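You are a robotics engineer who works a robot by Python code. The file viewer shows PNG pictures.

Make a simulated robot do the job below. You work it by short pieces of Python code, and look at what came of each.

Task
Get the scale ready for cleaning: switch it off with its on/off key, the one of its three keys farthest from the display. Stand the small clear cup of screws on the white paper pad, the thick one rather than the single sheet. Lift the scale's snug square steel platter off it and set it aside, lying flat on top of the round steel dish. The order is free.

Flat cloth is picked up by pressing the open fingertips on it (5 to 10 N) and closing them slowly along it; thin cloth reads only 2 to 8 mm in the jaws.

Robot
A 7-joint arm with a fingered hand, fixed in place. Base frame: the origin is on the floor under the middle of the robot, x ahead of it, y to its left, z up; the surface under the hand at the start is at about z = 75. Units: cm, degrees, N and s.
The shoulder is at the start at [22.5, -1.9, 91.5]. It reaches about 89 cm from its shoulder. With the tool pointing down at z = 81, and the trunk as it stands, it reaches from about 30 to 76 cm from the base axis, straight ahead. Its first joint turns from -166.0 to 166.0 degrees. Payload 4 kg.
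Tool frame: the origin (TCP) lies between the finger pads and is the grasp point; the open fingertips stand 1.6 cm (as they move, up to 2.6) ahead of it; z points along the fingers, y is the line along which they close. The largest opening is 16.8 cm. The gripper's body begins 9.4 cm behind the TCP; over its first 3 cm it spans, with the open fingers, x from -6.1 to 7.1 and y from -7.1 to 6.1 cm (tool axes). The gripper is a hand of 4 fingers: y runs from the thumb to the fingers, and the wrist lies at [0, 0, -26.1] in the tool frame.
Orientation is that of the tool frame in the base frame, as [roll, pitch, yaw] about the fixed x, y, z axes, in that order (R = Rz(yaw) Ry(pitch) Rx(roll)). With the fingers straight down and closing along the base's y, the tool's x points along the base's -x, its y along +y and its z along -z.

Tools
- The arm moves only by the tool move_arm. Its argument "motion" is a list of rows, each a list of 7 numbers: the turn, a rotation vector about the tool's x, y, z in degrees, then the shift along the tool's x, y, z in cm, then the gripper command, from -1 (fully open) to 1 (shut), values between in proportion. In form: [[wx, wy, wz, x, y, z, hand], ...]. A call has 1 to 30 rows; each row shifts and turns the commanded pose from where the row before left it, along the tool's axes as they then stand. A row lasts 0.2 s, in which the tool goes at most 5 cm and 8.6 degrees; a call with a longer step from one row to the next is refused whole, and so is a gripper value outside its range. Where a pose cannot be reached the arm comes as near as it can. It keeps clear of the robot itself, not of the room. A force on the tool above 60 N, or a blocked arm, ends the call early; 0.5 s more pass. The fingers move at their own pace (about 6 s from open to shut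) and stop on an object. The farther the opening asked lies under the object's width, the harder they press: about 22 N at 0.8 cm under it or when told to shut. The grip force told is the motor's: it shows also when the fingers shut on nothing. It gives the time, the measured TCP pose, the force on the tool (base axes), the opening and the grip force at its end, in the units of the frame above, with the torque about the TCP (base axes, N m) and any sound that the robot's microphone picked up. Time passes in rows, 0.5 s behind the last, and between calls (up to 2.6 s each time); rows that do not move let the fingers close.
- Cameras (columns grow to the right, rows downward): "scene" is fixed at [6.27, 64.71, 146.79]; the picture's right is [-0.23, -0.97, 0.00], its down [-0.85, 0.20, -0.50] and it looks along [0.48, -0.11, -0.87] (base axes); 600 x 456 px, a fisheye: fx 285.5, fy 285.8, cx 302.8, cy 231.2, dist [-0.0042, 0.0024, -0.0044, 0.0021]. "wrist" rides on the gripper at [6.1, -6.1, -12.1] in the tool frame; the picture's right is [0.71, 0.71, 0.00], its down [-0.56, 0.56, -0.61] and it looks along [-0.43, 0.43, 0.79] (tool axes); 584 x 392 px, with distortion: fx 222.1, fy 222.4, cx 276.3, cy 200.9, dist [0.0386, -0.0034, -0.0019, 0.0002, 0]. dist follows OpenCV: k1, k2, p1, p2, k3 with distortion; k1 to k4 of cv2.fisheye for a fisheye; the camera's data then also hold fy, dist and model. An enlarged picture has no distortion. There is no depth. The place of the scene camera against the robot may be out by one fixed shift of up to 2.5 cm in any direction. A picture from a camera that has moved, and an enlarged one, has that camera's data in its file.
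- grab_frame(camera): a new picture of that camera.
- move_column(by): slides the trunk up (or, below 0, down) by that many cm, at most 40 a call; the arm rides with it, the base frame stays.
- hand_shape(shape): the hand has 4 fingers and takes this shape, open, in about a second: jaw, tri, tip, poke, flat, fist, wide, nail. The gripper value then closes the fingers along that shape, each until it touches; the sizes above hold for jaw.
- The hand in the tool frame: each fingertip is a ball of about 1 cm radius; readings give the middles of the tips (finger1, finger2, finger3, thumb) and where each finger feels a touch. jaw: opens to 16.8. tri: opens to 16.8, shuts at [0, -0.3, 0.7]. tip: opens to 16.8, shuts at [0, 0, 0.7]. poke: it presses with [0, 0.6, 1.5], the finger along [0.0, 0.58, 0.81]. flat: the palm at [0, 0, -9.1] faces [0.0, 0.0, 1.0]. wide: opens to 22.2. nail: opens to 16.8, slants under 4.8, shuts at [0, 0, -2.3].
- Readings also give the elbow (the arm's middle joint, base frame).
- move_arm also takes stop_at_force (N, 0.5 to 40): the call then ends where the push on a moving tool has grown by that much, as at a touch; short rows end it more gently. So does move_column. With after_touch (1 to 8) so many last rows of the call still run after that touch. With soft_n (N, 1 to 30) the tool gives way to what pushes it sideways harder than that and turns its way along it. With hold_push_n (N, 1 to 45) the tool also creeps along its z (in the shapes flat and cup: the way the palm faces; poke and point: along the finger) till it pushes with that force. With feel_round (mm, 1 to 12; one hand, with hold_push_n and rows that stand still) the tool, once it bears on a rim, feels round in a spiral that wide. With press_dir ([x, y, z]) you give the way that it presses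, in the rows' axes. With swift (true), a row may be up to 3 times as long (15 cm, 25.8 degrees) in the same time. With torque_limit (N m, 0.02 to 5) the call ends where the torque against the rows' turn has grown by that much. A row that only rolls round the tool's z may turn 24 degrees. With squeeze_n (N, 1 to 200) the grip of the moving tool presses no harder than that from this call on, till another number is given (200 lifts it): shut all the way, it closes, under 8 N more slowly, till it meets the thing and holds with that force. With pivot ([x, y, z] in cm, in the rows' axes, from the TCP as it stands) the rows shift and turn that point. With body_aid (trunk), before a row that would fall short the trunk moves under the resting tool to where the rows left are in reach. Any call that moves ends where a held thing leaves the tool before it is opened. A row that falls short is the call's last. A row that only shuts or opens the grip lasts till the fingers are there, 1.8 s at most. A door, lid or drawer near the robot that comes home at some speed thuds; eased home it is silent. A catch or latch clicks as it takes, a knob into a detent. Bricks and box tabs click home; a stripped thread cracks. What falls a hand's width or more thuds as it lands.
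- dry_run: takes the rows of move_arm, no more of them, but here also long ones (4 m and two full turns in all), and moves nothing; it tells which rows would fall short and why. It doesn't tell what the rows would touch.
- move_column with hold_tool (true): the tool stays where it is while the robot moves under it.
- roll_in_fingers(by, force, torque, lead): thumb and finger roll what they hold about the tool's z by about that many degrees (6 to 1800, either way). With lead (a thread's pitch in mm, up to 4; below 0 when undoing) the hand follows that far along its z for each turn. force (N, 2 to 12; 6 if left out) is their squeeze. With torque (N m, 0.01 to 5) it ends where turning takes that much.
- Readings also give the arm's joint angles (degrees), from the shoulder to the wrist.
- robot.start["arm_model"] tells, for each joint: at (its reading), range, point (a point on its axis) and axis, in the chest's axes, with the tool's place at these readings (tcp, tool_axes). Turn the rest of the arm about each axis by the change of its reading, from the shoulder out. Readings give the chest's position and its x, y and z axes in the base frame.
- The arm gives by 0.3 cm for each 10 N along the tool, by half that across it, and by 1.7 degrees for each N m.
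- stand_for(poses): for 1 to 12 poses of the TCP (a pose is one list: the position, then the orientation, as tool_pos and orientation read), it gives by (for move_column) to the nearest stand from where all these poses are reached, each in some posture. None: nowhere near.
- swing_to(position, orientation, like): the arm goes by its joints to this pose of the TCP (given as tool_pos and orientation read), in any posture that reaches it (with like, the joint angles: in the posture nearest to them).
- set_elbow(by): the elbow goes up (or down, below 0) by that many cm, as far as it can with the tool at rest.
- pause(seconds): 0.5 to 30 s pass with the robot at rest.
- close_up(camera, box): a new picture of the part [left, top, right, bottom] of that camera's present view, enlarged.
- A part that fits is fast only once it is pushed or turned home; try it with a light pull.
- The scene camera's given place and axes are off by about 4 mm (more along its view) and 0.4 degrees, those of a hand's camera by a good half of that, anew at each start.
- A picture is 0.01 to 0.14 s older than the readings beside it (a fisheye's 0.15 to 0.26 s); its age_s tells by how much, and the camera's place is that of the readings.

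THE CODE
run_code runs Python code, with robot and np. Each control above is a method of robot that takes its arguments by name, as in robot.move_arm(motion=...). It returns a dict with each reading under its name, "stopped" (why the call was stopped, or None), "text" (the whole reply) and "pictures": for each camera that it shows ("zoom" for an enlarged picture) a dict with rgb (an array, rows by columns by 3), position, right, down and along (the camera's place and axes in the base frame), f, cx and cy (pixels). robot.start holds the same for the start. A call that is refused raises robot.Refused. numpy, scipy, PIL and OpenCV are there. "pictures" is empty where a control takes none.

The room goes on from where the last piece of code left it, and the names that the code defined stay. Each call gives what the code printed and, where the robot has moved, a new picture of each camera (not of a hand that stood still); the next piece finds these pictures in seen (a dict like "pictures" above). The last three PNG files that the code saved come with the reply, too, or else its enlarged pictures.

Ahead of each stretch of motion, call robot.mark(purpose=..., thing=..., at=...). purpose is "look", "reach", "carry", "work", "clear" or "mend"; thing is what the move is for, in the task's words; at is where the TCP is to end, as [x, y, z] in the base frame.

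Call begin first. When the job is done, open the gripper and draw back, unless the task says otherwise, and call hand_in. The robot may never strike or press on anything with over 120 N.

Request:
begin()

```text
The code runs in /workdir/runs/start0.
clock: 0.0
tool_pos: [41.89, 17.37, 101.75]
orientation: [179.9, 0.0, -180.0]
ft_force: [-0.1, -0.6, -0.4]
wrist_torque: [0.0, -0.02, -0.01]
gripper_width: 16.78
finger_force: 0.1
shape: jaw
fingertips: [[9.34, 0.02, 0.7], [0.02, 9.33, 0.67], [-9.38, 0.04, 0.62], [0.07, -9.31, 0.77]]
joint angles: [6.5, -51.2, -11.0, 104.5, 0.0, 86.5, -45.3]
elbow: [21.26, -2.63, 126.13]
trunk travel left (down, up): [-47.9, 11.1]
chest position: [0.05, -0.05, 99.52]
chest axes: [[1.0, 0.0004, 0.0], [-0.0004, 1.0, -0.0001], [0.0, 0.0001, 1.0]]
at 0 s; pictures: scene, wrist
```

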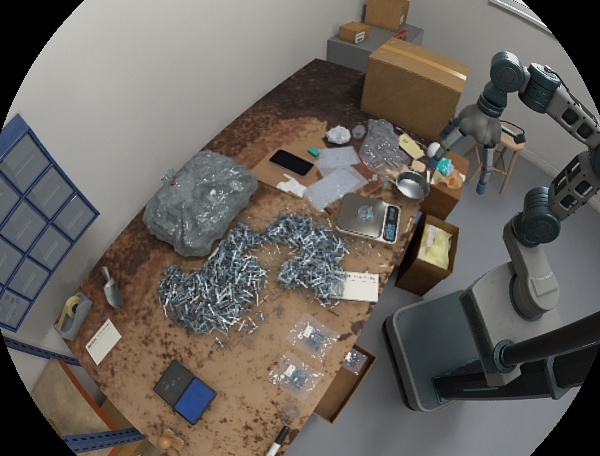

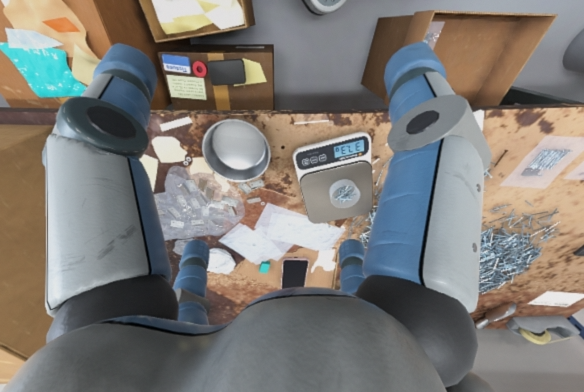

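```python
import numpy as np, cv2
from PIL import Image
s=robot.start
print(s.keys())
for k,v in s['pictures'].items():
    print(k,{a:(b if a!='rgb' else b.shape) for a,b in v.items()})
print(s['arm_model'])
z=robot.close_up(camera='scene',box=[320,160,440,250])
z1=z['pictures']['zoom']
print({a:(b if a!='rgb' else b.shape) for a,b in z1.items()})
Image.fromarray(z1['rgb']).save('z1.png')
z=robot.close_up(camera='wrist',box=[280,125,390,230])
z2=z['pictures']['zoom']
print({a:(b if a!='rgb' else b.shape) for a,b in z2.items()})
Image.fromarray(z2['rgb']).save('z2.png')
z=robot.close_up(camera='scene',box=[300,240,420,330])
z3=z['pictures']['zoom']
Image.fromarray(z3['rgb']).save('z3.png')
```

```text
dict_keys(['stopped', 'text', 'clock', 'tool_pos', 'orientation', 'ft_force', 'wrist_torque', 'gripper_width', 'finger_force', 'shape', 'fingertips', 'joint angles', 'elbow', 'trunk travel left (down, up)', 'chest position', 'chest axes', 'pictures', 'arm_model'])
scene {'position': array([  6.27,  64.71, 146.79]), 'right': array([-0.225 , -0.9744,  0.    ]), 'down': array([-0.8464,  0.1955, -0.4953]), 'along': array([ 0.4826, -0.1114, -0.8687]), 'f': 285.5, 'cx': 302.8, 'cy': 231.2, 'fy': 285.8, 'dist': array([-0.0042,  0.0024, -0.0044,  0.0021]), 'model': 'fisheye', 'age_s': 0.217, 'rgb': (456, 600, 3)}
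wrist {'position': array([ 35.9 ,  11.35, 113.65]), 'right': array([-7.081e-01,  7.061e-01, -7.000e-04]), 'down': array([0.5573, 0.5595, 0.6134]), 'along': array([ 0.4335,  0.4339, -0.7897]), 'f': 222.1, 'cx': 276.3, 'cy': 200.9, 'fy': 222.4, 'dist': array([ 0.0386, -0.0034, -0.0019,  0.0002,  0.    ]), 'model': 'radial', 'age_s': 0.024, 'rgb': (392, 584, 3)}
{'at': [6.46, -51.15, -11.0, 104.52, 0.0, 86.48, -45.34], 'range': [[-164.0, 164.0], [-135.0, 135.0], [-84.0, 118.0], [2.0, 147.0], [-84.0, 84.0], [-115.0, 115.0], [-172.0, 172.0]], 'point': [[6.0, -0.01, -15.97], [22.49, -1.87, -7.97], [22.49, -1.88, 0.01], [21.44, -2.92, 26.44], [36.61, 12.09, 28.73], [41.92, 17.35, 28.27], [41.92, 17.35, 21.27]], 'axis': [[0.0, 0.0001, -1.0], [0.0, 0.0001, -1.0], [-0.7034, 0.7108, 0.0], [-0.7034, 0.7108, 0.0], [-0.0437, -0.0431, -0.9981], [-0.7033, 0.7108, 0.0], [0.0, 0.0001, -1.0]], 'slides': [False, False, False, False, False, False, False], 'tcp': [41.92, 17.35, 2.19], 'tool_axes': [[-1.0, -0.0005, 0.0], [-0.0005, 1.0, 0.0001], [0.0, 0.0001, -1.0]]}
{'position': array([  6.27,  64.71, 146.79]), 'right': array([-0.225 , -0.9744,  0.    ]), 'down': array([-0.8464,  0.1955, -0.4953]), 'along': array([ 0.4826, -0.1114, -0.8687]), 'f': 1266.3, 'cx': -76.8, 'cy': 430.1, 'age_s': 0.217, 'rgb': (600, 600, 3)}
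{'position': array([ 35.9 ,  11.35, 113.65]), 'right': array([-7.081e-01,  7.061e-01, -7.000e-04]), 'down': array([0.5573, 0.5595, 0.6134]), 'along': array([ 0.4335,  0.4339, -0.7897]), 'f': 832.5, 'cx': 74.0, 'cy': 282.4, 'age_s': 0.024, 'rgb': (391, 584, 3)}
at 0 s; pictures: z1.png, z2.png, z3.png
```

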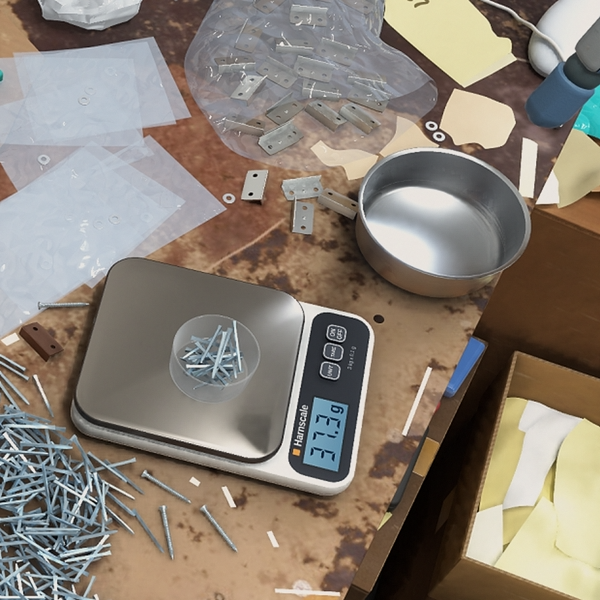

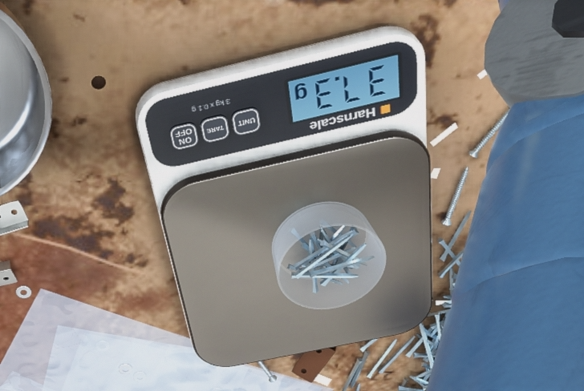

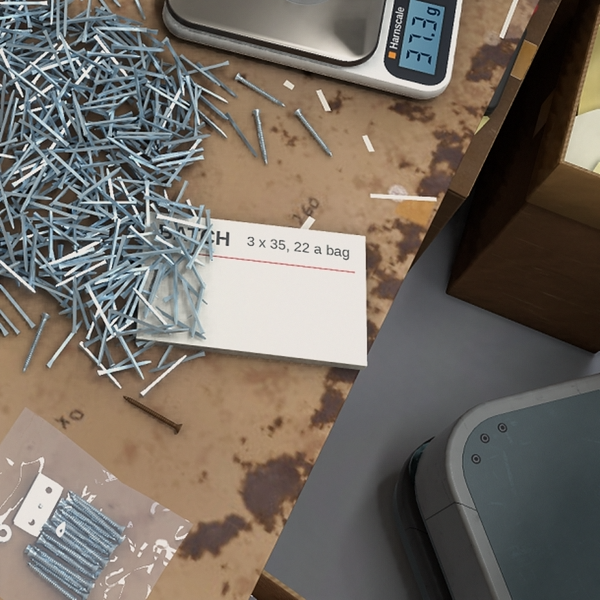

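```python
def zoom(cam,box,name):
    z=robot.close_up(camera=cam,box=box)['pictures']['zoom']
    Image.fromarray(z['rgb']).save(name+'.png')
    return z
z4=zoom('scene',[60,300,140,380],'z4')
z5=zoom('wrist',[185,110,295,190],'z5')
z6=zoom('scene',[328,180,408,255],'z6')
```

```text
at 0 s; pictures: z4.png, z5.png, z6.png
```

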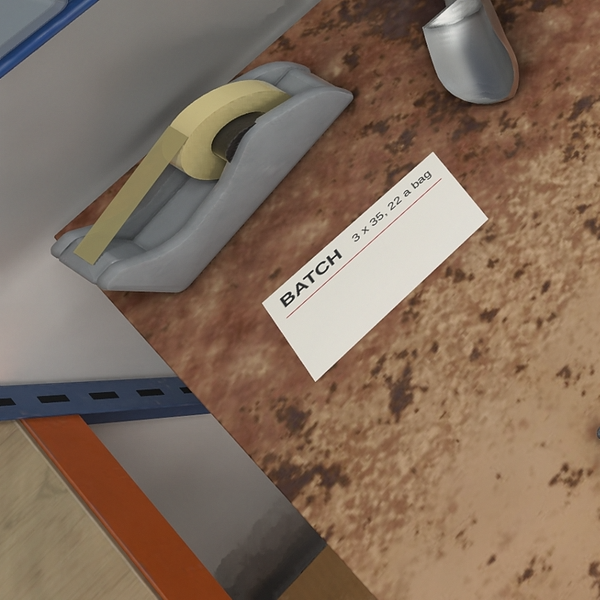

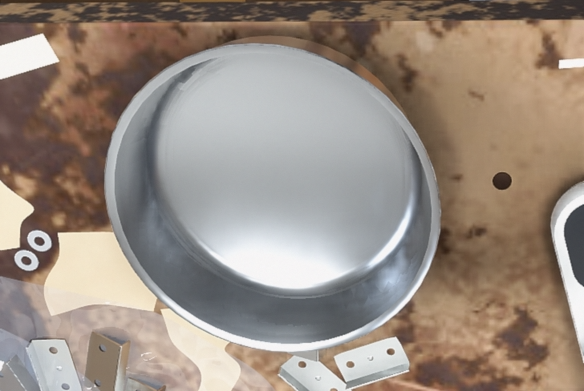

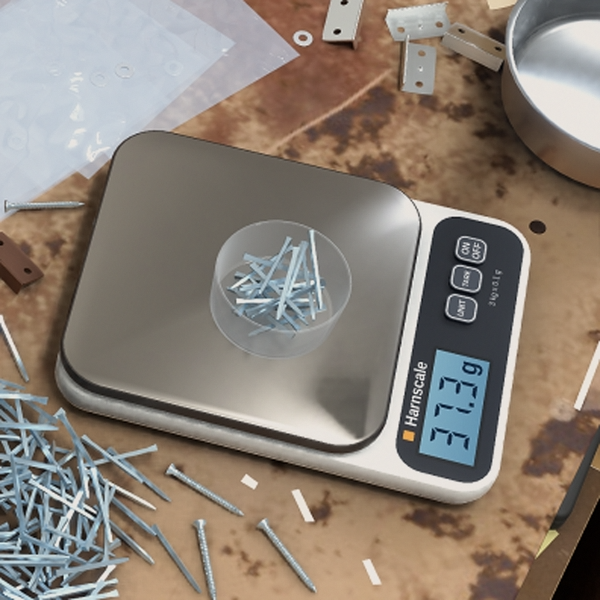

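```python
from scipy.spatial.transform import Rotation as Rot
from scipy.optimize import least_squares
np.set_printoptions(precision=2,suppress=True)
def ray(c,u,v):
    fy=c.get('fy',c['f'])
    if 'dist' in c:
        K=np.array([[c['f'],0,c['cx']],[0,fy,c['cy']],[0,0,1]])
        p=np.array([[[u,v]]],float)
        if c['model']=='fisheye': q=cv2.fisheye.undistortPoints(p,K,np.array(c['dist']))[0,0]
        else: q=cv2.undistortPoints(p,K,np.array(c['dist']))[0,0]
    else: q=[(u-c['cx'])/c['f'],(v-c['cy'])/fy]
    d=c['right']*q[0]+c['down']*q[1]+c['along']
    return d/np.linalg.norm(d)
def proj(c,P,off=0):
    d=np.atleast_2d(np.array(P,float))-(c['position']+off)
    X=np.stack([d@c['right'],d@c['down'],d@c['along']],1)
    fy=c.get('fy',c['f'])
    K=np.array([[c['f'],0,c['cx']],[0,fy,c['cy']],[0,0,1]])
    if 'dist' in c:
        if c['model']=='fisheye': return cv2.fisheye.projectPoints(X[None],np.zeros(3),np.zeros(3),K,np.array(c['dist']))[0][0]
        return cv2.projectPoints(X,np.zeros(3),np.zeros(3),K,np.array(c['dist']))[0][:,0]
    return np.stack([c['f']*X[:,0]/X[:,2]+c['cx'],fy*X[:,1]/X[:,2]+c['cy']],1)
def onz(c,u,v,z,off=0):
    d=ray(c,u,v);p=c['position']+off
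    return p+d*(z-p[2])/d[2]
def tri(rs):
    A=np.zeros((3,3));b=np.zeros(3)
    for p,d in rs:
        M=np.eye(3)-np.outer(d,d);A+=M;b+=M@p
    X=np.linalg.solve(A,b)
    return X,[round(float(np.linalg.norm(np.cross(X-p,d))),2) for p,d in rs]
C={'hole':((537.5,227.5),(98.5,82.5)),'on':((471,249),(184,135.5)),'tare':((466,278.5),(215,128.5)),'unit':((460.5,308.5),(246.5,122)),'or':((409,436),(385,109)),'d1':((439,349),(293,122)),'d2':((489,358),(288,81)),'d3':((474,466),(397,54)),'d4':((420,453),(399,97)),'washer':((303,38),(23,292))}
for k,(a,b) in C.items():
    print(k,*tri([(z6['position'],ray(z6,*a)),(z2['position'],ray(z2,*b))]), onz(z6,*a,75), onz(z2,*b,75))
z7=zoom('scene',[425,100,525,200],'z7')
Rt=Rot.from_euler('xyz',s['orientation'],degrees=True).as_matrix()
tips=np.array(s['tool_pos'])+np.array(s['fingertips'])@Rt.T
print(tips,proj(z7,tips))
```

```text
hole [46.85 23.99 76.59] [0.08, 0.08] [47.68 23.06 75.  ] [47.4  24.56 75.  ]
on [45.36 28.15 78.4 ] [0.03, 0.03] [47.27 26.33 75.  ] [46.3  29.79 75.  ]
tare [44.07 28.9  78.38] [0.05, 0.05] [45.88 27.13 75.  ] [44.91 30.61 75.  ]
unit [42.79 29.67 78.36] [0.08, 0.08] [44.5  27.94 75.  ] [43.54 31.46 75.  ]
or [37.84 33.8  78.1 ] [0.12, 0.12] [39.14 32.38 75.  ] [38.13 35.82 75.  ]
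d1 [41.24 31.23 78.29] [0.11, 0.11] [42.8 29.6 75. ] [41.85 33.14 75.  ]
d2 [40.28 29.42 78.32] [0.02, 0.02] [41.91 27.71 75.  ] [40.71 31.12 75.  ]
d3 [36.   31.83 78.13] [0.13, 0.13] [37.22 30.3  75.  ] [36.14 33.71 75.  ]
d4 [37.03 33.69 78.15] [0.15, 0.15] [38.28 32.23 75.  ] [37.27 35.75 75.  ]
washer [58.88 30.2  76.55] [0.06, 0.06] [60.11 29.43 75.  ] [59.77 30.96 75.  ]
[[ 32.55  17.39 101.05]
 [ 41.87  26.7  101.1 ]
 [ 51.27  17.41 101.13]
 [ 41.82   8.06 100.96]] [[222.47 514.59]
 [ 15.05 429.38]
 [ 75.46 311.01]
 [268.47 384.94]]
at 0 s; pictures: z7.png
```

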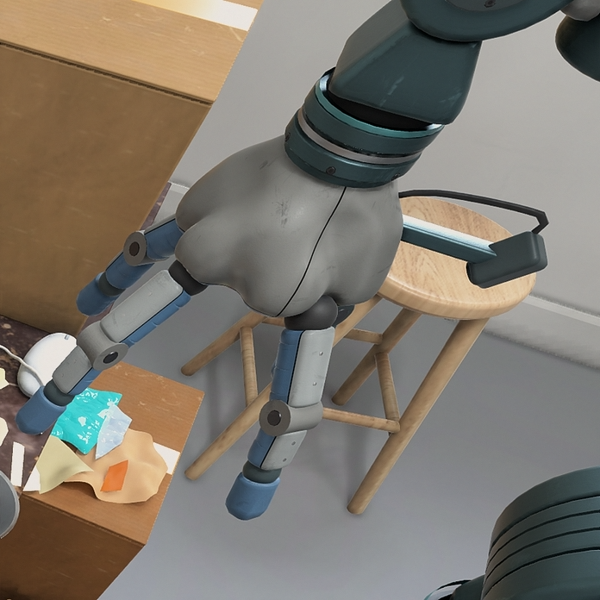

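```python
obs=np.array([[245,503],[33,418],[92,301]])
def res(o,wz=1):
    r=list(((proj(z7,tips[:3],o)-obs)/z7['f']*60).ravel()/0.15)
    for k,(a,b) in C.items():
        d1=ray(z6,*a);d2=ray(z2,*b);n=np.cross(d1,d2);n/=np.linalg.norm(n)
        r.append((z6['position']+o-z2['position'])@n/0.4)
        if k in('hole','washer'):
            X,_=tri([(z6['position']+o,d1),(z2['position'],d2)])
            r.append(wz*(X[2]-75)/0.5)
    return r
for wz in (0,1):
    f=least_squares(res,np.zeros(3),args=(wz,));print(f.x,np.array(f.fun))
    off=f.x
    for k,(a,b) in C.items():
        print(k,*tri([(z6['position']+off,ray(z6,*a)),(z2['position'],ray(z2,*b))]))
w0=s['pictures']['wrist'];sc0=s['pictures']['scene']
Image.fromarray(w0['rgb']).resize((1168,784),Image.LANCZOS).save('w0.png')
z8=zoom('wrist',[295,158,385,228],'z8')
z9=zoom('scene',[332,205,382,245],'z9')
```

```text
[ 0.07  0.89 -0.82] [-0.24  0.61  0.23  0.38  0.43 -0.33 -0.37  0.   -0.13 -0.18 -0.27 -0.23
 -0.35  0.24 -0.11 -0.31 -0.47  0.  ]
hole [47.3  24.5  75.11] [0.07, 0.07]
on [45.71 28.78 77.09] [0.03, 0.03]
tare [44.39 29.55 77.09] [0.04, 0.04]
unit [43.07 30.34 77.1 ] [0.05, 0.05]
or [37.97 34.54 76.99] [0.05, 0.05]
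d1 [41.46 31.93 77.09] [0.07, 0.07]
d2 [40.49 30.09 77.07] [0.05, 0.05]
d3 [36.1  32.55 76.99] [0.02, 0.02]
d4 [37.14 34.43 77.04] [0.06, 0.06]
washer [59.53 30.82 75.21] [0.09, 0.09]
[-0.    1.   -0.73] [-0.3   0.51  0.37  0.36  0.5  -0.24 -0.38  0.11 -0.14 -0.19 -0.28 -0.25
 -0.36  0.23 -0.13 -0.33 -0.46  0.31]
hole [47.31 24.51 75.06] [0.08, 0.08]
on [45.72 28.81 77.03] [0.03, 0.03]
tare [44.4  29.58 77.04] [0.04, 0.04]
unit [43.08 30.37 77.05] [0.06, 0.06]
or [37.97 34.58 76.93] [0.05, 0.05]
d1 [41.47 31.96 77.03] [0.07, 0.07]
d2 [40.5  30.11 77.02] [0.05, 0.05]
d3 [36.1  32.58 76.93] [0.03, 0.03]
d4 [37.14 34.47 76.98] [0.07, 0.07]
washer [59.57 30.85 75.16] [0.09, 0.09]
at 0 s; pictures: w0.png, z8.png, z9.png
```

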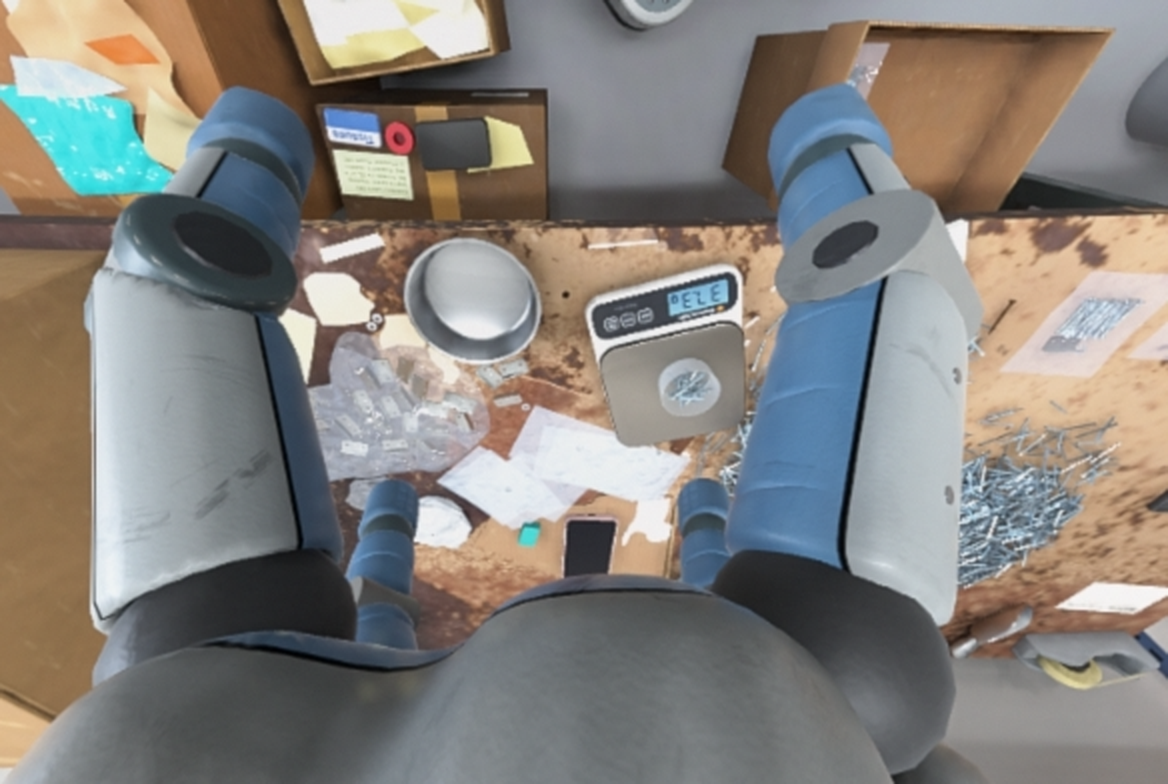

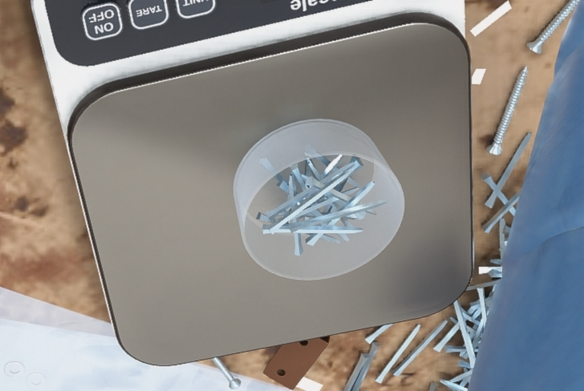

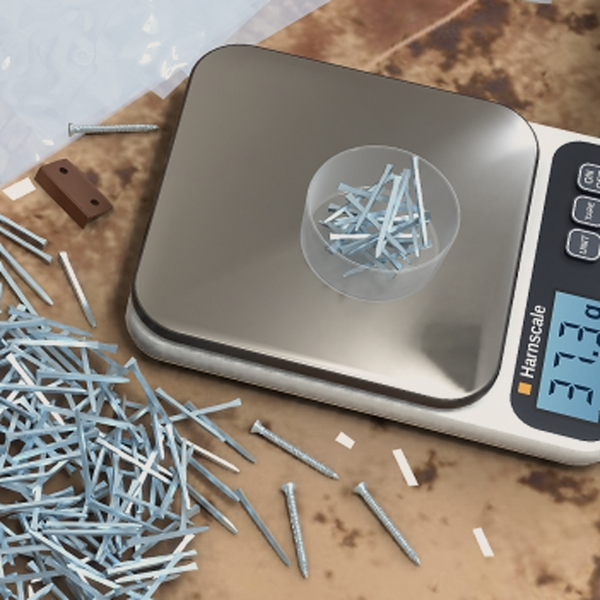

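```python
off=np.array([0.,1.0,-0.73])
def sdf(P,c,yaw,w,h,r):
    R=np.array([[np.cos(yaw),np.sin(yaw)],[-np.sin(yaw),np.cos(yaw)]])
    q=np.abs((P[:,:2]-c)@R.T)-np.array([w/2-r,h/2-r])
    return np.linalg.norm(np.maximum(q,0),axis=1)+np.minimum(q.max(1),0)-r
ps=[(260,47),(380,75),(500,103),(190,80),(160,185),(135,280),(170,328),(300,362),(440,397),(537,160),(518,260),(499,365),(213,49),(533,122),(140,313),(479,394)]
pw=[(110,93),(260,57),(410,24),(72,150),(95,245),(118,335),(160,366),(300,340),(440,313),(469,60),(471,170),(472,270),(80,113),(133,360),(463,299),(455,30)]
def r2(x):
    P=np.array([onz(z9,*p,x[5],off) for p in ps]+[onz(z8,*p,x[5]) for p in pw])
    return sdf(P,x[:2],x[2],x[3],x[4],x[6])
f=least_squares(r2,[46,38,-0.53,12,12,78,1.5]);print(f.x,np.degrees(f.x[2]),f.fun);PL=f.x
def circ(sets,x0):
    def r(x):
        P=np.array([onz(c,*p,x[2],o) for c,o,pp in sets for p in pp])
        return np.linalg.norm(P[:,:2]-x[:2],axis=1)-x[3]
    f=least_squares(r,x0);print(f.x,np.abs(f.fun).max());return f.x
cup=circ([(z9,off,[(385,145),(460,207),(385,270),(307,207),(330,163),(440,165),(440,250)]),(z8,0,[(325,152),(404,205),(310,279),(245,228),(380,252),(265,182),(265,267)])],[45,38,81,2.5])
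dish=circ([(z1,off,[(432,148),(531,222),(455,279),(357,200),(380,162),(500,172),(510,263),(385,254)]),(z5,0,[(250,43),(105,175),(300,351),(441,215),(150,78),(160,300),(400,315),(380,92)])],[55,19,80,6])
def draw(c,o,curves,name):
    im=np.ascontiguousarray(c['rgb'].copy());im=cv2.resize(im,None,fx=2,fy=2,interpolation=cv2.INTER_CUBIC)
    for P in curves:
        for u,v in proj(c,P,o): cv2.circle(im,(int(round(u*2+.5)),int(round(v*2+.5))),1,(255,0,0),-1)
    Image.fromarray(im).save(name+'.png')
def cpts(x,y,z,r,n=48):
    t=np.linspace(0,2*np.pi,n,endpoint=False);return np.stack([x+r*np.cos(t),y+r*np.sin(t),0*t+z],1)
def rpts(cx,cy,yaw,w,h,z,r):
    P=[]
    for i,(sx,sy) in enumerate([(1,1),(-1,1),(-1,-1),(1,-1)]):
        for t in np.linspace(0,np.pi/2,6)+i*np.pi/2: P.append([sx*(w/2-r)+r*np.cos(t),sy*(h/2-r)+r*np.sin(t)])
    for t in np.linspace(-1,1,12):
        P+= [[t*(w/2-r),h/2],[t*(w/2-r),-h/2],[w/2,t*(h/2-r)],[-w/2,t*(h/2-r)]]
    P=np.array(P)@np.array([[np.cos(yaw),np.sin(yaw)],[-np.sin(yaw),np.cos(yaw)]])+[cx,cy]
    return np.c_[P,np.full(len(P),z)]
cur=[rpts(*PL),cpts(*cup),cpts(cup[0],cup[1],PL[5],cup[3]),rpts(*PL[:5],PL[5]-.6,PL[6])]
draw(z9,off,cur,'a');draw(z8,0,cur,'b')
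for zz in (75.8,76):
  print([onz(z3,*p,zz,off) for p in [(364,236),(367,366),(137,339),(150,213),(210,220),(207,340)]])
z10=zoom('scene',[322,262,385,312],'z10')
```

```text
[45.98 38.83 -0.52 13.2  13.01 77.76  1.66] -29.68714020045998 [-0.08 -0.07 -0.07 -0.    0.01 -0.05 -0.04  0.   -0.02  0.05  0.03  0.04
 -0.16  0.05  0.08 -0.   -0.05  0.01 -0.04  0.09  0.11  0.08 -0.01 -0.02
  0.04 -0.02  0.   -0.   -0.04  0.06  0.08 -0.07]
[44.42 38.18 80.24  2.64] 0.1340590777098547
[52.7  18.62 78.4   5.79] 0.2332731024772059
[array([27.64, 40.02, 75.8 ]), array([20.51, 42.54, 75.8 ]), array([24.78, 54.39, 75.8 ]), array([31.77, 51.64, 75.8 ]), array([30.57, 48.37, 75.8 ]), array([23.86, 50.64, 75.8 ])]
[array([27.57, 40.1 , 76.  ]), array([20.47, 42.61, 76.  ]), array([24.73, 54.43, 76.  ]), array([31.69, 51.68, 76.  ]), array([30.5 , 48.42, 76.  ]), array([23.81, 50.68, 76.  ])]
at 0 s; pictures: a.png, b.png, z10.png
```

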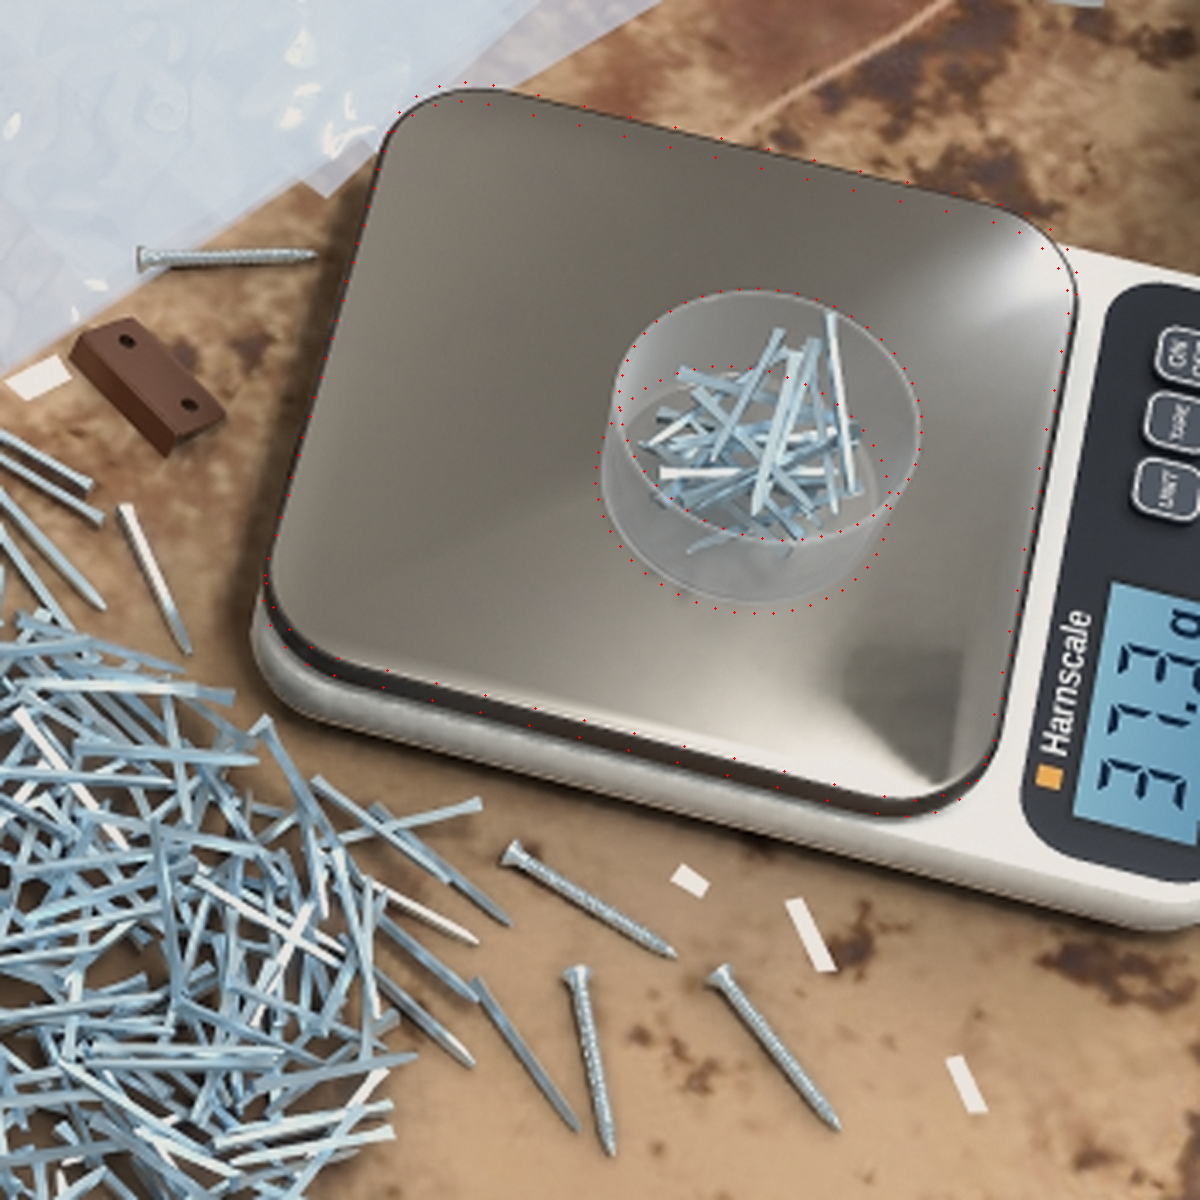

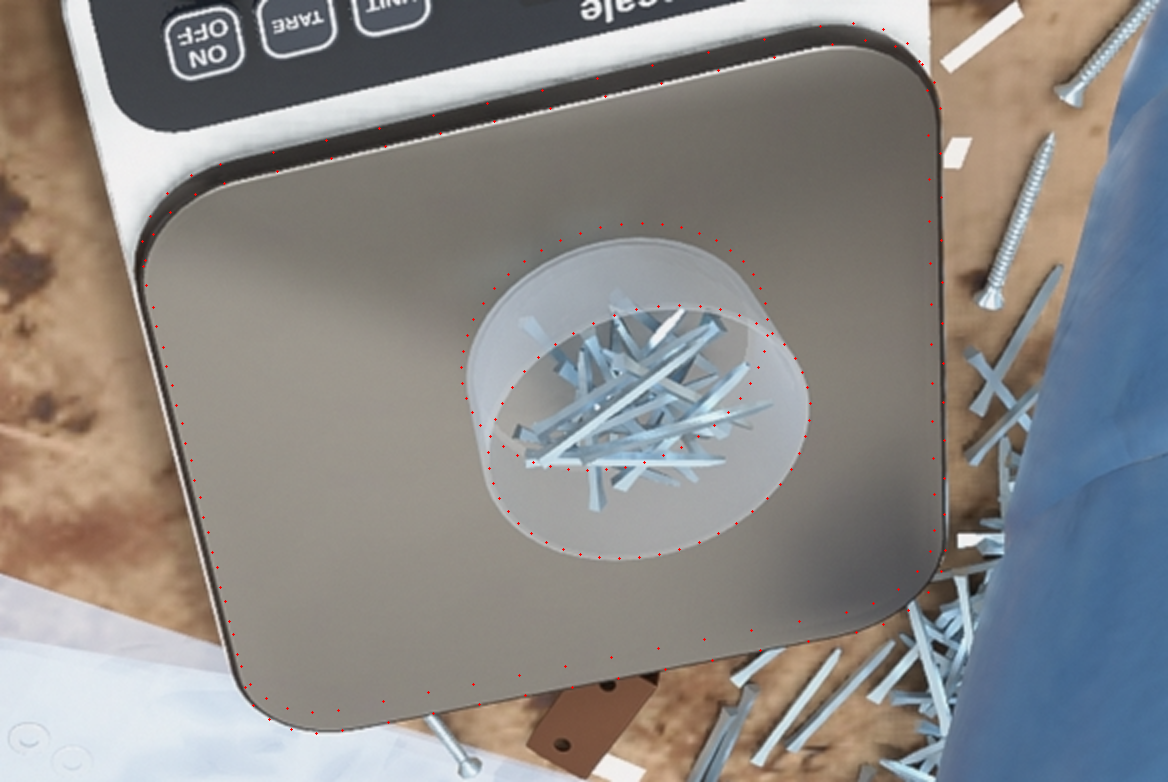

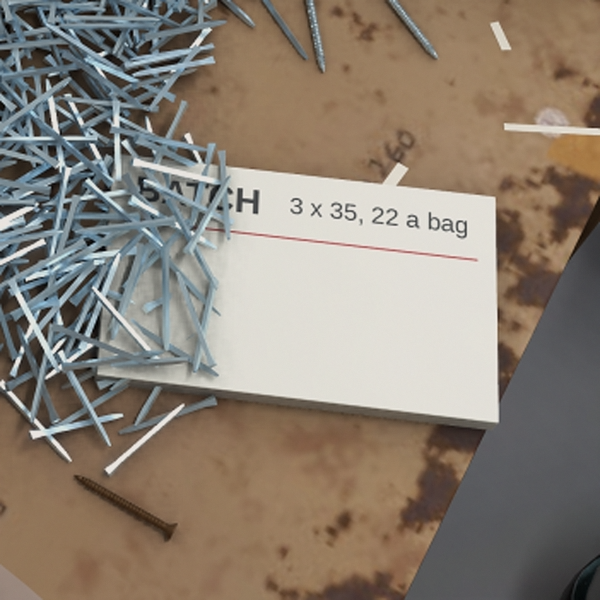

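```python
from scipy.spatial.transform import Slerp
st=s
def Rdown(ydeg):
    a=np.radians(ydeg);y=np.array([np.cos(a),np.sin(a),0]);z=np.array([0,0,-1.]);return Rot.from_matrix(np.stack([np.cross(y,z),y,z],1))
def pose(r): return np.array(r['tool_pos'],float),Rot.from_euler('xyz',r['orientation'],degrees=True)
def gcmd(w): return float(np.clip(1-2*w/16.8,-1,1))
def to_rows(p,R,seq):
    rows=[]
    for q,Q,g in seq:
        rows.append([*map(float,(R.inv()*Q).as_rotvec(degrees=True)),*map(float,R.inv().apply(np.array(q)-p)),float(g)]);p,R=np.array(q),Q
    return rows
def bez(pts,R0,R1,g,n,rend=1.0):
    pts=np.array(pts,float);T=np.linspace(0,1,400);P=np.repeat(pts[None],400,0)
    while P.shape[1]>1: P=P[:,:-1]*(1-T)[:,None,None]+P[:,1:]*T[:,None,None]
    P=P[:,0];L=np.r_[0,np.cumsum(np.linalg.norm(np.diff(P,axis=0),axis=1))];L/=max(L[-1],1e-9)
    sl=Slerp([0,1],Rot.concatenate([R0,R1]));out=[]
    for i in range(1,n+1):
        t=i/n;u=0.25*t+0.75*(3*t*t-2*t**3)
        out.append((np.array([np.interp(u,L,P[:,k]) for k in range(3)]),sl(min(1,u/rend)),g(t) if callable(g) else g))
    return out
def show(r): print(r['text'])
RG=Rdown(150.3)
eul=list(RG.as_euler('xyz',degrees=True))
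print(robot.stand_for(poses=[[45.7,28.8,78.5]+eul,[44.4,38.2,80]+eul,[25.6,45.4,78]+eul,[46,38.85,78.4]+eul,[52.7,18.6,79]+eul])['text'])
p,R=pose(st)
seq=[([45.7,28.8,83],RG,-1),([45.7,28.8,78.6],RG,-1),([45,33,87],RG,-1),([44.4,38.2,80],RG,-1),([35,42,86],RG,-1),([25.6,45.4,78],RG,-1),([35,42,86],RG,-1),([46,38.85,78.4],RG,-1),([46,38.85,85],RG,-1),([52.7,18.6,79],RG,-1)]
print(robot.dry_run(motion=to_rows(p,R,seq)))
```

```text
by: 0.0
{'stopped': None, 'text': 'every row is in reach\nfingertips at the last pose, as now bent (base frame): [[48.1, 10.5, 78.2], [44.6, 23.2, 78.2], [57.3, 26.6, 78.2], [60.8, 13.9, 78.2]]', 'every row is in reach': '', 'fingertips at the last pose, as now bent (base frame)': [[48.1, 10.5, 78.2], [44.6, 23.2, 78.2], [57.3, 26.6, 78.2], [60.8, 13.9, 78.2]], 'pictures': {}}
at 0 s; pictures: scene, wrist
```

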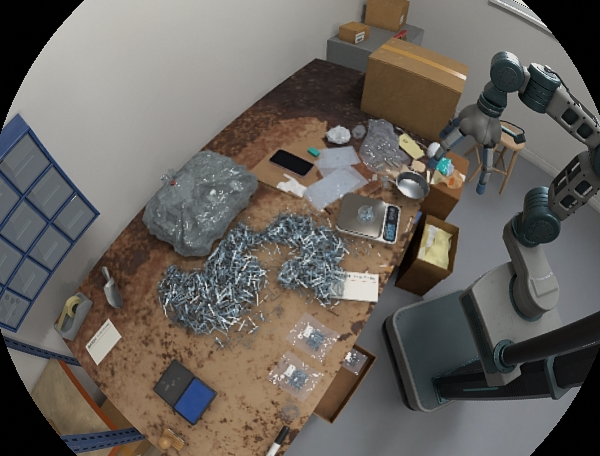

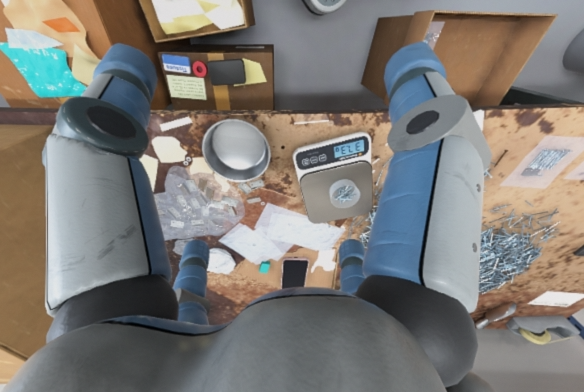

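```python
robot.mark(purpose='reach',thing="the scale's on/off key",at=[45.75,28.8,82])
st=robot.hand_shape(shape='poke');show(st)
```

```text
clock: 1.6
tool_pos: [41.9, 17.36, 101.75]
orientation: [179.9, 0.0, -180.0]
ft_force: [-1.1, 0.4, 0.4]
wrist_torque: [0.04, -0.02, 0.02]
gripper_width: 0.0
finger_force: 0.1
shape: poke
fingertips: [[1.98, -0.04, -2.3], [0.01, 2.15, -2.32], [-1.93, -0.05, -2.32], [0.03, 0.32, 0.51]]
joint angles: [6.5, -51.1, -11.0, 104.5, 0.0, 86.5, -45.3]
elbow: [21.26, -2.63, 126.13]
trunk travel left (down, up): [-47.9, 11.1]
chest position: [0.05, -0.05, 99.52]
chest axes: [[1.0, 0.0, 0.0], [0.0, 1.0, -0.0001], [0.0, 0.0001, 1.0]]
at 2 s; pictures: scene, wrist
```

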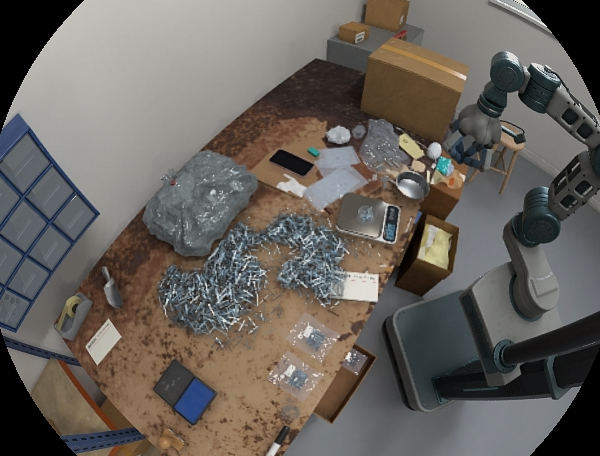

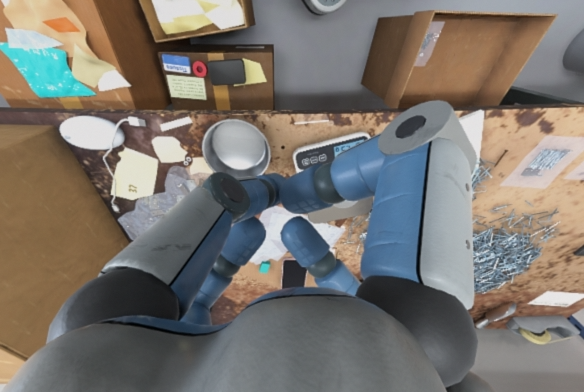

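```python
Y=RG.apply([0,1,0]);X=RG.apply([1,0,0])
key=np.array([45.72,28.8,77.05])
pre=key-0.45*Y+[0,0,1.5+3.5]
robot.mark(purpose='reach',thing="the scale's on/off key",at=list(map(float,pre)))
p,R=pose(st)
rows=to_rows(p,R,bez([p,pre+[0,0,10],pre],R,RG,-1,14))
st=robot.move_arm(motion=rows);show(st);print(pre)
w1=robot.grab_frame(camera='wrist')['pictures']['wrist']
u,v=proj(w1,key)[0];print(u,v)
k1=zoom('wrist',[int(u-60),int(v-40),int(u+60),int(v+40)],'k1');print(proj(k1,key))
k2=zoom('scene',[360,180,430,250],'k2')
```

```text
clock: 5.0
tool_pos: [46.08, 28.45, 81.89]
orientation: [-180.0, -0.3, -119.7]
ft_force: [-0.4, -0.1, -1.0]
wrist_torque: [0.01, -0.01, 0.01]
gripper_width: 0.0
finger_force: 0.1
shape: poke
fingertips: [[2.18, -0.03, -2.62], [0.04, 2.16, -2.56], [-2.1, 0.02, -2.6], [-0.01, 0.0, 0.65]]
joint angles: [3.7, -55.3, 21.7, 105.7, 0.3, 52.9, -99.0]
elbow: [30.67, 9.2, 122.47]
joints allow a turn about the tool's z of: [280.0, -70.0]
trunk travel left (down, up): [-47.9, 11.1]
chest position: [0.05, -0.05, 99.52]
chest axes: [[1.0, 0.0, 0.0], [0.0, 1.0, -0.0001], [0.0, 0.0001, 1.0]]
[46.11 28.58 82.05]
279.4574224299321 163.14313103610885
[[294.37 195.52]]
at 5 s; pictures: scene, wrist, k1.png, k2.png
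```

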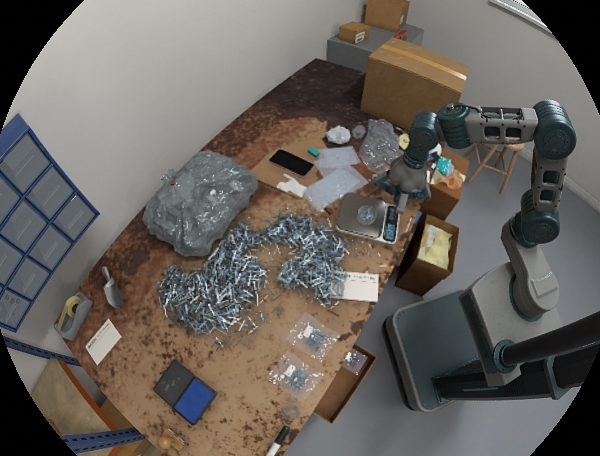

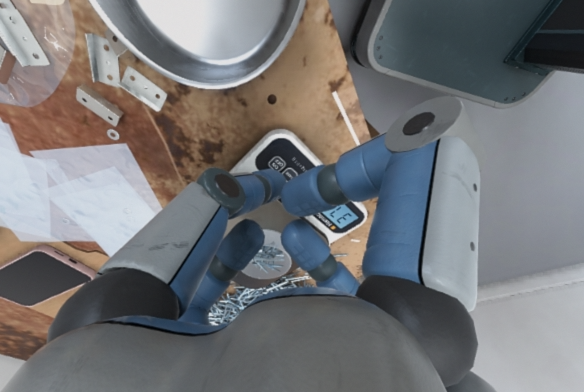

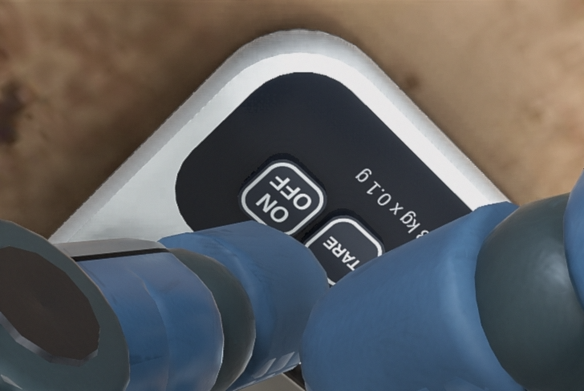

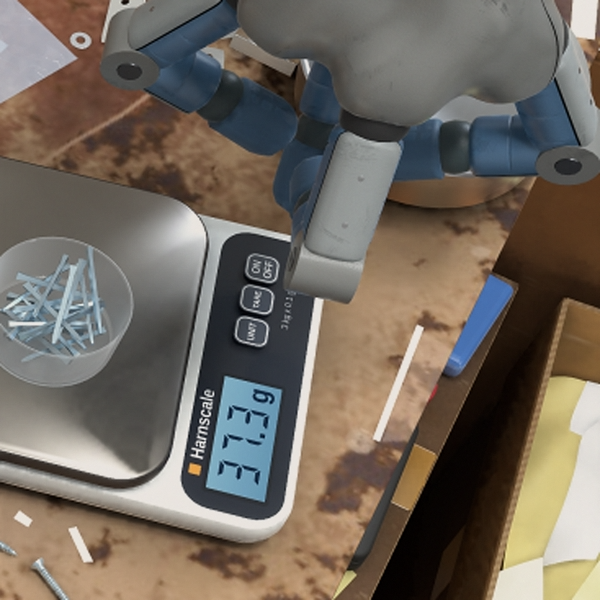

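```python
print(tri([(k1['position'],ray(k1,283,198)),(z2['position'],ray(z2,184,135.5))]))
print(tri([(k1['position'],ray(k1,283,198)),(z2['position'],ray(z2,184,135.5)),(z6['position']+off,ray(z6,471,249))]))
print(onz(k1,283,198,77.05))
print('hole',tri([(w1['position'],ray(w1,272,99.5)),(z2['position'],ray(z2,98.5,82.5)),(z6['position']+off,ray(z6,537.5,227.5))]))
p,R=pose(st);print(p+R.apply([0,0,.65]),k1['position'],p+R.apply([6.1,-6.1,-12.1]))
```

```text
(array([45.85, 29.02, 76.71]), [0.04, 0.04])
(array([45.79, 28.85, 77.  ]), [0.12, 0.03, 0.1])
[45.9  28.9  77.05]
hole (array([47.39, 24.55, 74.99]), [0.12, 0.02, 0.14])
[46.08 28.45 81.24] [48.41 20.21 93.99] [48.39 20.18 94.02]
at 5 s; pictures: none, as the robot has not moved
```

```python
key=np.array([45.88,28.86,77.0])
robot.mark(purpose='work',thing="the scale's on/off key",at=[45.88,28.86,78.45])
p,R=pose(st)
a=key+[0,0,2.4]
seq=bez([p,a+[0,0,1],a],R,RG,-1,5)+[(a-[0,0,0.15*i],RG,-1) for i in range(1,12)]
st=robot.move_arm(motion=to_rows(p,R,seq),stop_at_force=4);show(st)
k2=zoom('scene',[360,190,420,250],'k2')
k3=zoom('wrist',[230,140,410,270],'k3')
```

```text
clock: 8.4
tool_pos: [45.86, 28.95, 78.54]
orientation: [180.0, 0.3, -119.7]
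ft_force: [-0.2, 0.1, 3.1]
wrist_torque: [-0.02, -0.03, 0.0]
gripper_width: 0.0
finger_force: 0.1
shape: poke
fingertips: [[2.18, -0.03, -2.62], [0.04, 2.16, -2.56], [-2.1, 0.02, -2.6], [0.08, 0.08, 0.68]]
touch: [-, -, -, [0.16, -0.05, 1.85]]
joint angles: [3.6, -55.7, 25.5, 107.5, 0.0, 46.7, -98.2]
elbow: [31.48, 10.43, 121.76]
joints allow a turn about the tool's z of: [280.0, -70.0]
trunk travel left (down, up): [-47.9, 11.1]
chest position: [0.04, -0.05, 99.52]
chest axes: [[1.0, 0.0, 0.0001], [0.0, 1.0, -0.0001], [-0.0001, 0.0001, 1.0]]
heard: click
stopped in row 14: the force on the tool changed by as much as was asked; the commanded pose now lies on the row's line, as far along as the tool got
at 8 s; pictures: scene, wrist, k2.png, k3.png
```

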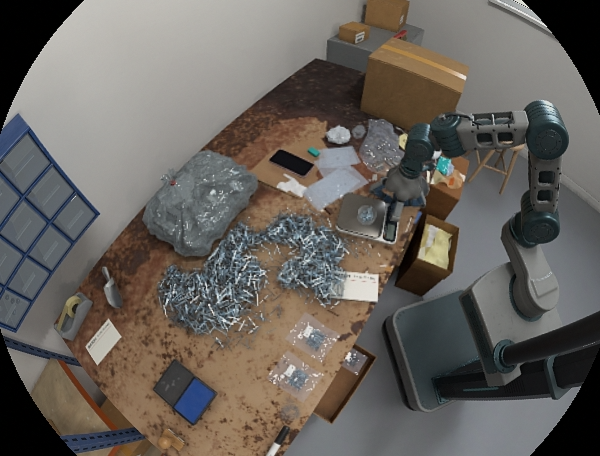

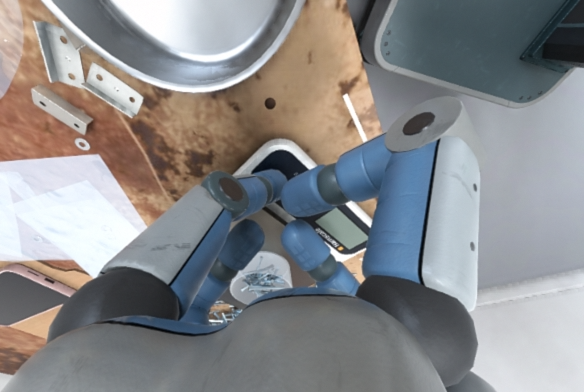

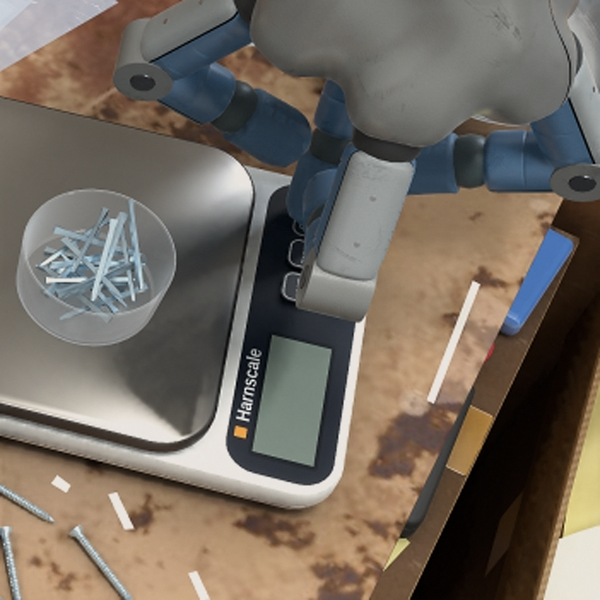

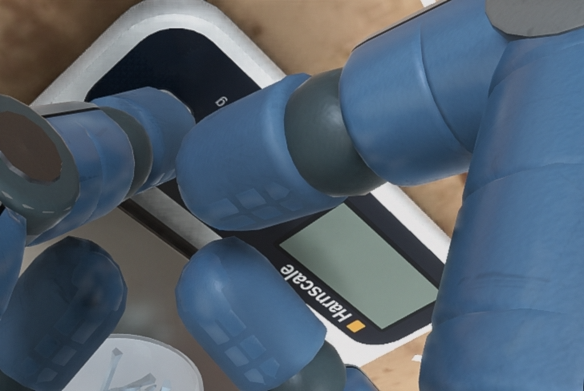

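```python
tgt=np.array([44.5,38.22,85.5])
robot.mark(purpose='reach',thing="the small clear cup of screws",at=list(map(float,tgt)))
p,R=pose(st)
a=p+[0,0,1.0]
seq=[(a,RG,-1)]+bez([a,a+[0,0,6],tgt+[0.6,-5,0.5],tgt],RG,RG,-1,8)
st=robot.move_arm(motion=to_rows(p,R,seq))
st=robot.hand_shape(shape='tip');show(st)
w2=robot.grab_frame(camera='wrist')['pictures']['wrist']
c1=zoom('wrist',[170,80,400,260],'c1')
cur=[rpts(*PL),cpts(*cup),cpts(cup[0],cup[1],PL[5],cup[3])]
draw(c1,0,cur,'a')
```

```text
clock: 11.6
tool_pos: [44.64, 38.13, 85.49]
orientation: [-179.8, -0.1, -119.7]
ft_force: [0.7, -0.4, 0.8]
wrist_torque: [0.0, 0.02, 0.0]
gripper_width: 16.65
finger_force: 0.0
shape: tip
fingertips: [[11.9, 0.09, -0.79], [-0.01, 9.02, 0.72], [-11.95, -0.03, -0.77], [0.0, -8.77, 0.9]]
joint angles: [-8.4, -49.8, 26.7, 90.2, 0.4, 63.3, -92.4]
elbow: [30.11, 15.29, 121.15]
trunk travel left (down, up): [-47.9, 11.1]
chest position: [0.05, -0.04, 99.52]
chest axes: [[1.0, 0.0, 0.0], [0.0, 1.0, -0.0002], [0.0, 0.0002, 1.0]]
at 12 s; pictures: scene, wrist, c1.png, a.png
```

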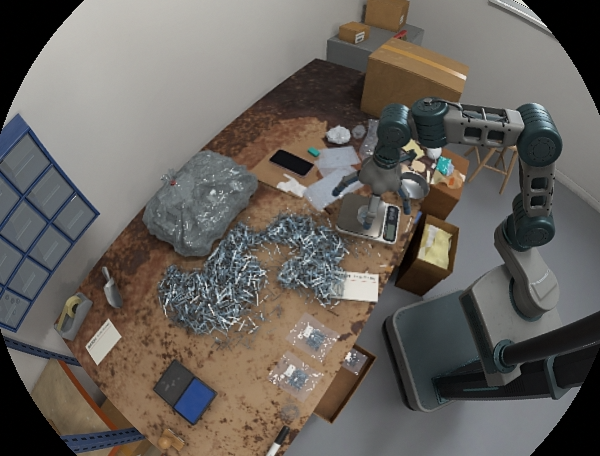

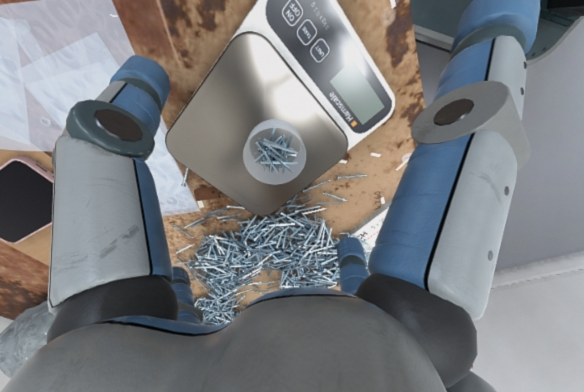

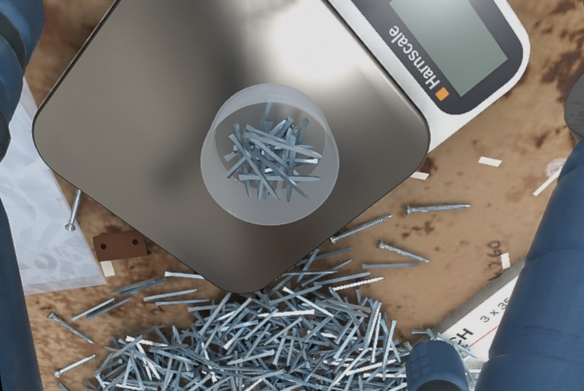

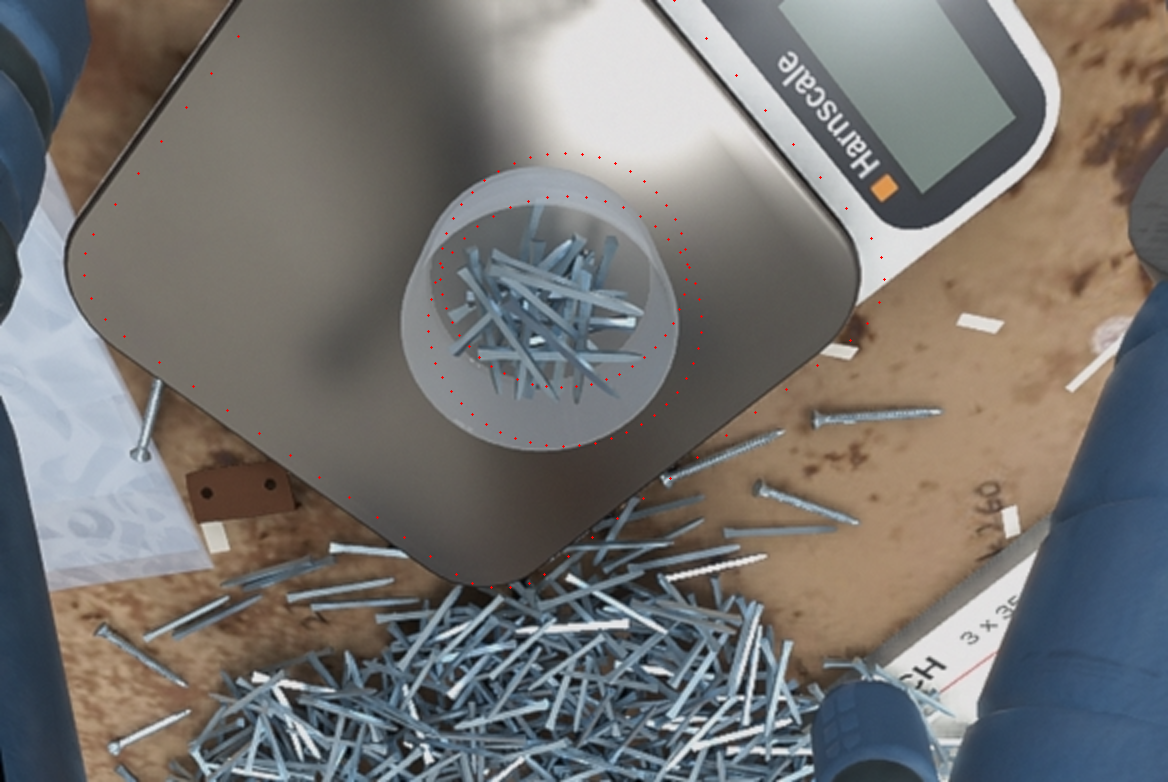

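```python
p,R=pose(st)
print(c1['position'],p+R.apply([6.1,-6.1,-12.1]),R.inv().apply(c1['right']),R.inv().apply(c1['along']))
c2=zoom('wrist',[240,0,400,150],'c2')
c3=zoom('scene',[328,180,408,255],'c3')
c4=zoom('wrist',[150,20,290,170],'c4')
for nm,a,b,zz in [('blockhole1',(63.5,171),(103.5,246.5),75.8),('blockhole2',(94.5,202.5),(135,242),75.8),('scrap',(344.5,440),(421,176),75),('scrap2',(405.5,467.5),(490,161.5),75),('scrap3',(483,542),(490,161.5),75),('or',(525,388),(442,93.5),76.95)]:
    print(nm,onz(z9,*a,zz,off),onz(c1,*b,zz))
```

```text
[47.01 29.93 97.53] [46.89 29.85 97.62] [ 0.71  0.71 -0.  ] [-0.43  0.43  0.79]
blockhole1 [51.22 47.64 75.8 ] [51.89 47.55 75.8 ]
blockhole2 [49.58 46.89 75.8 ] [50.25 46.79 75.8 ]
scrap [38.29 40.75 75.  ] [36.59 39.37 75.  ]
scrap2 [36.76 39.01 75.  ] [33.6  37.72 75.  ]
scrap3 [33.41 37.36 75.  ] [33.6  37.72 75.  ]
or [37.94 34.57 76.95] [38.34 34.79 76.95]
at 12 s; pictures: c2.png, c3.png, c4.png
```

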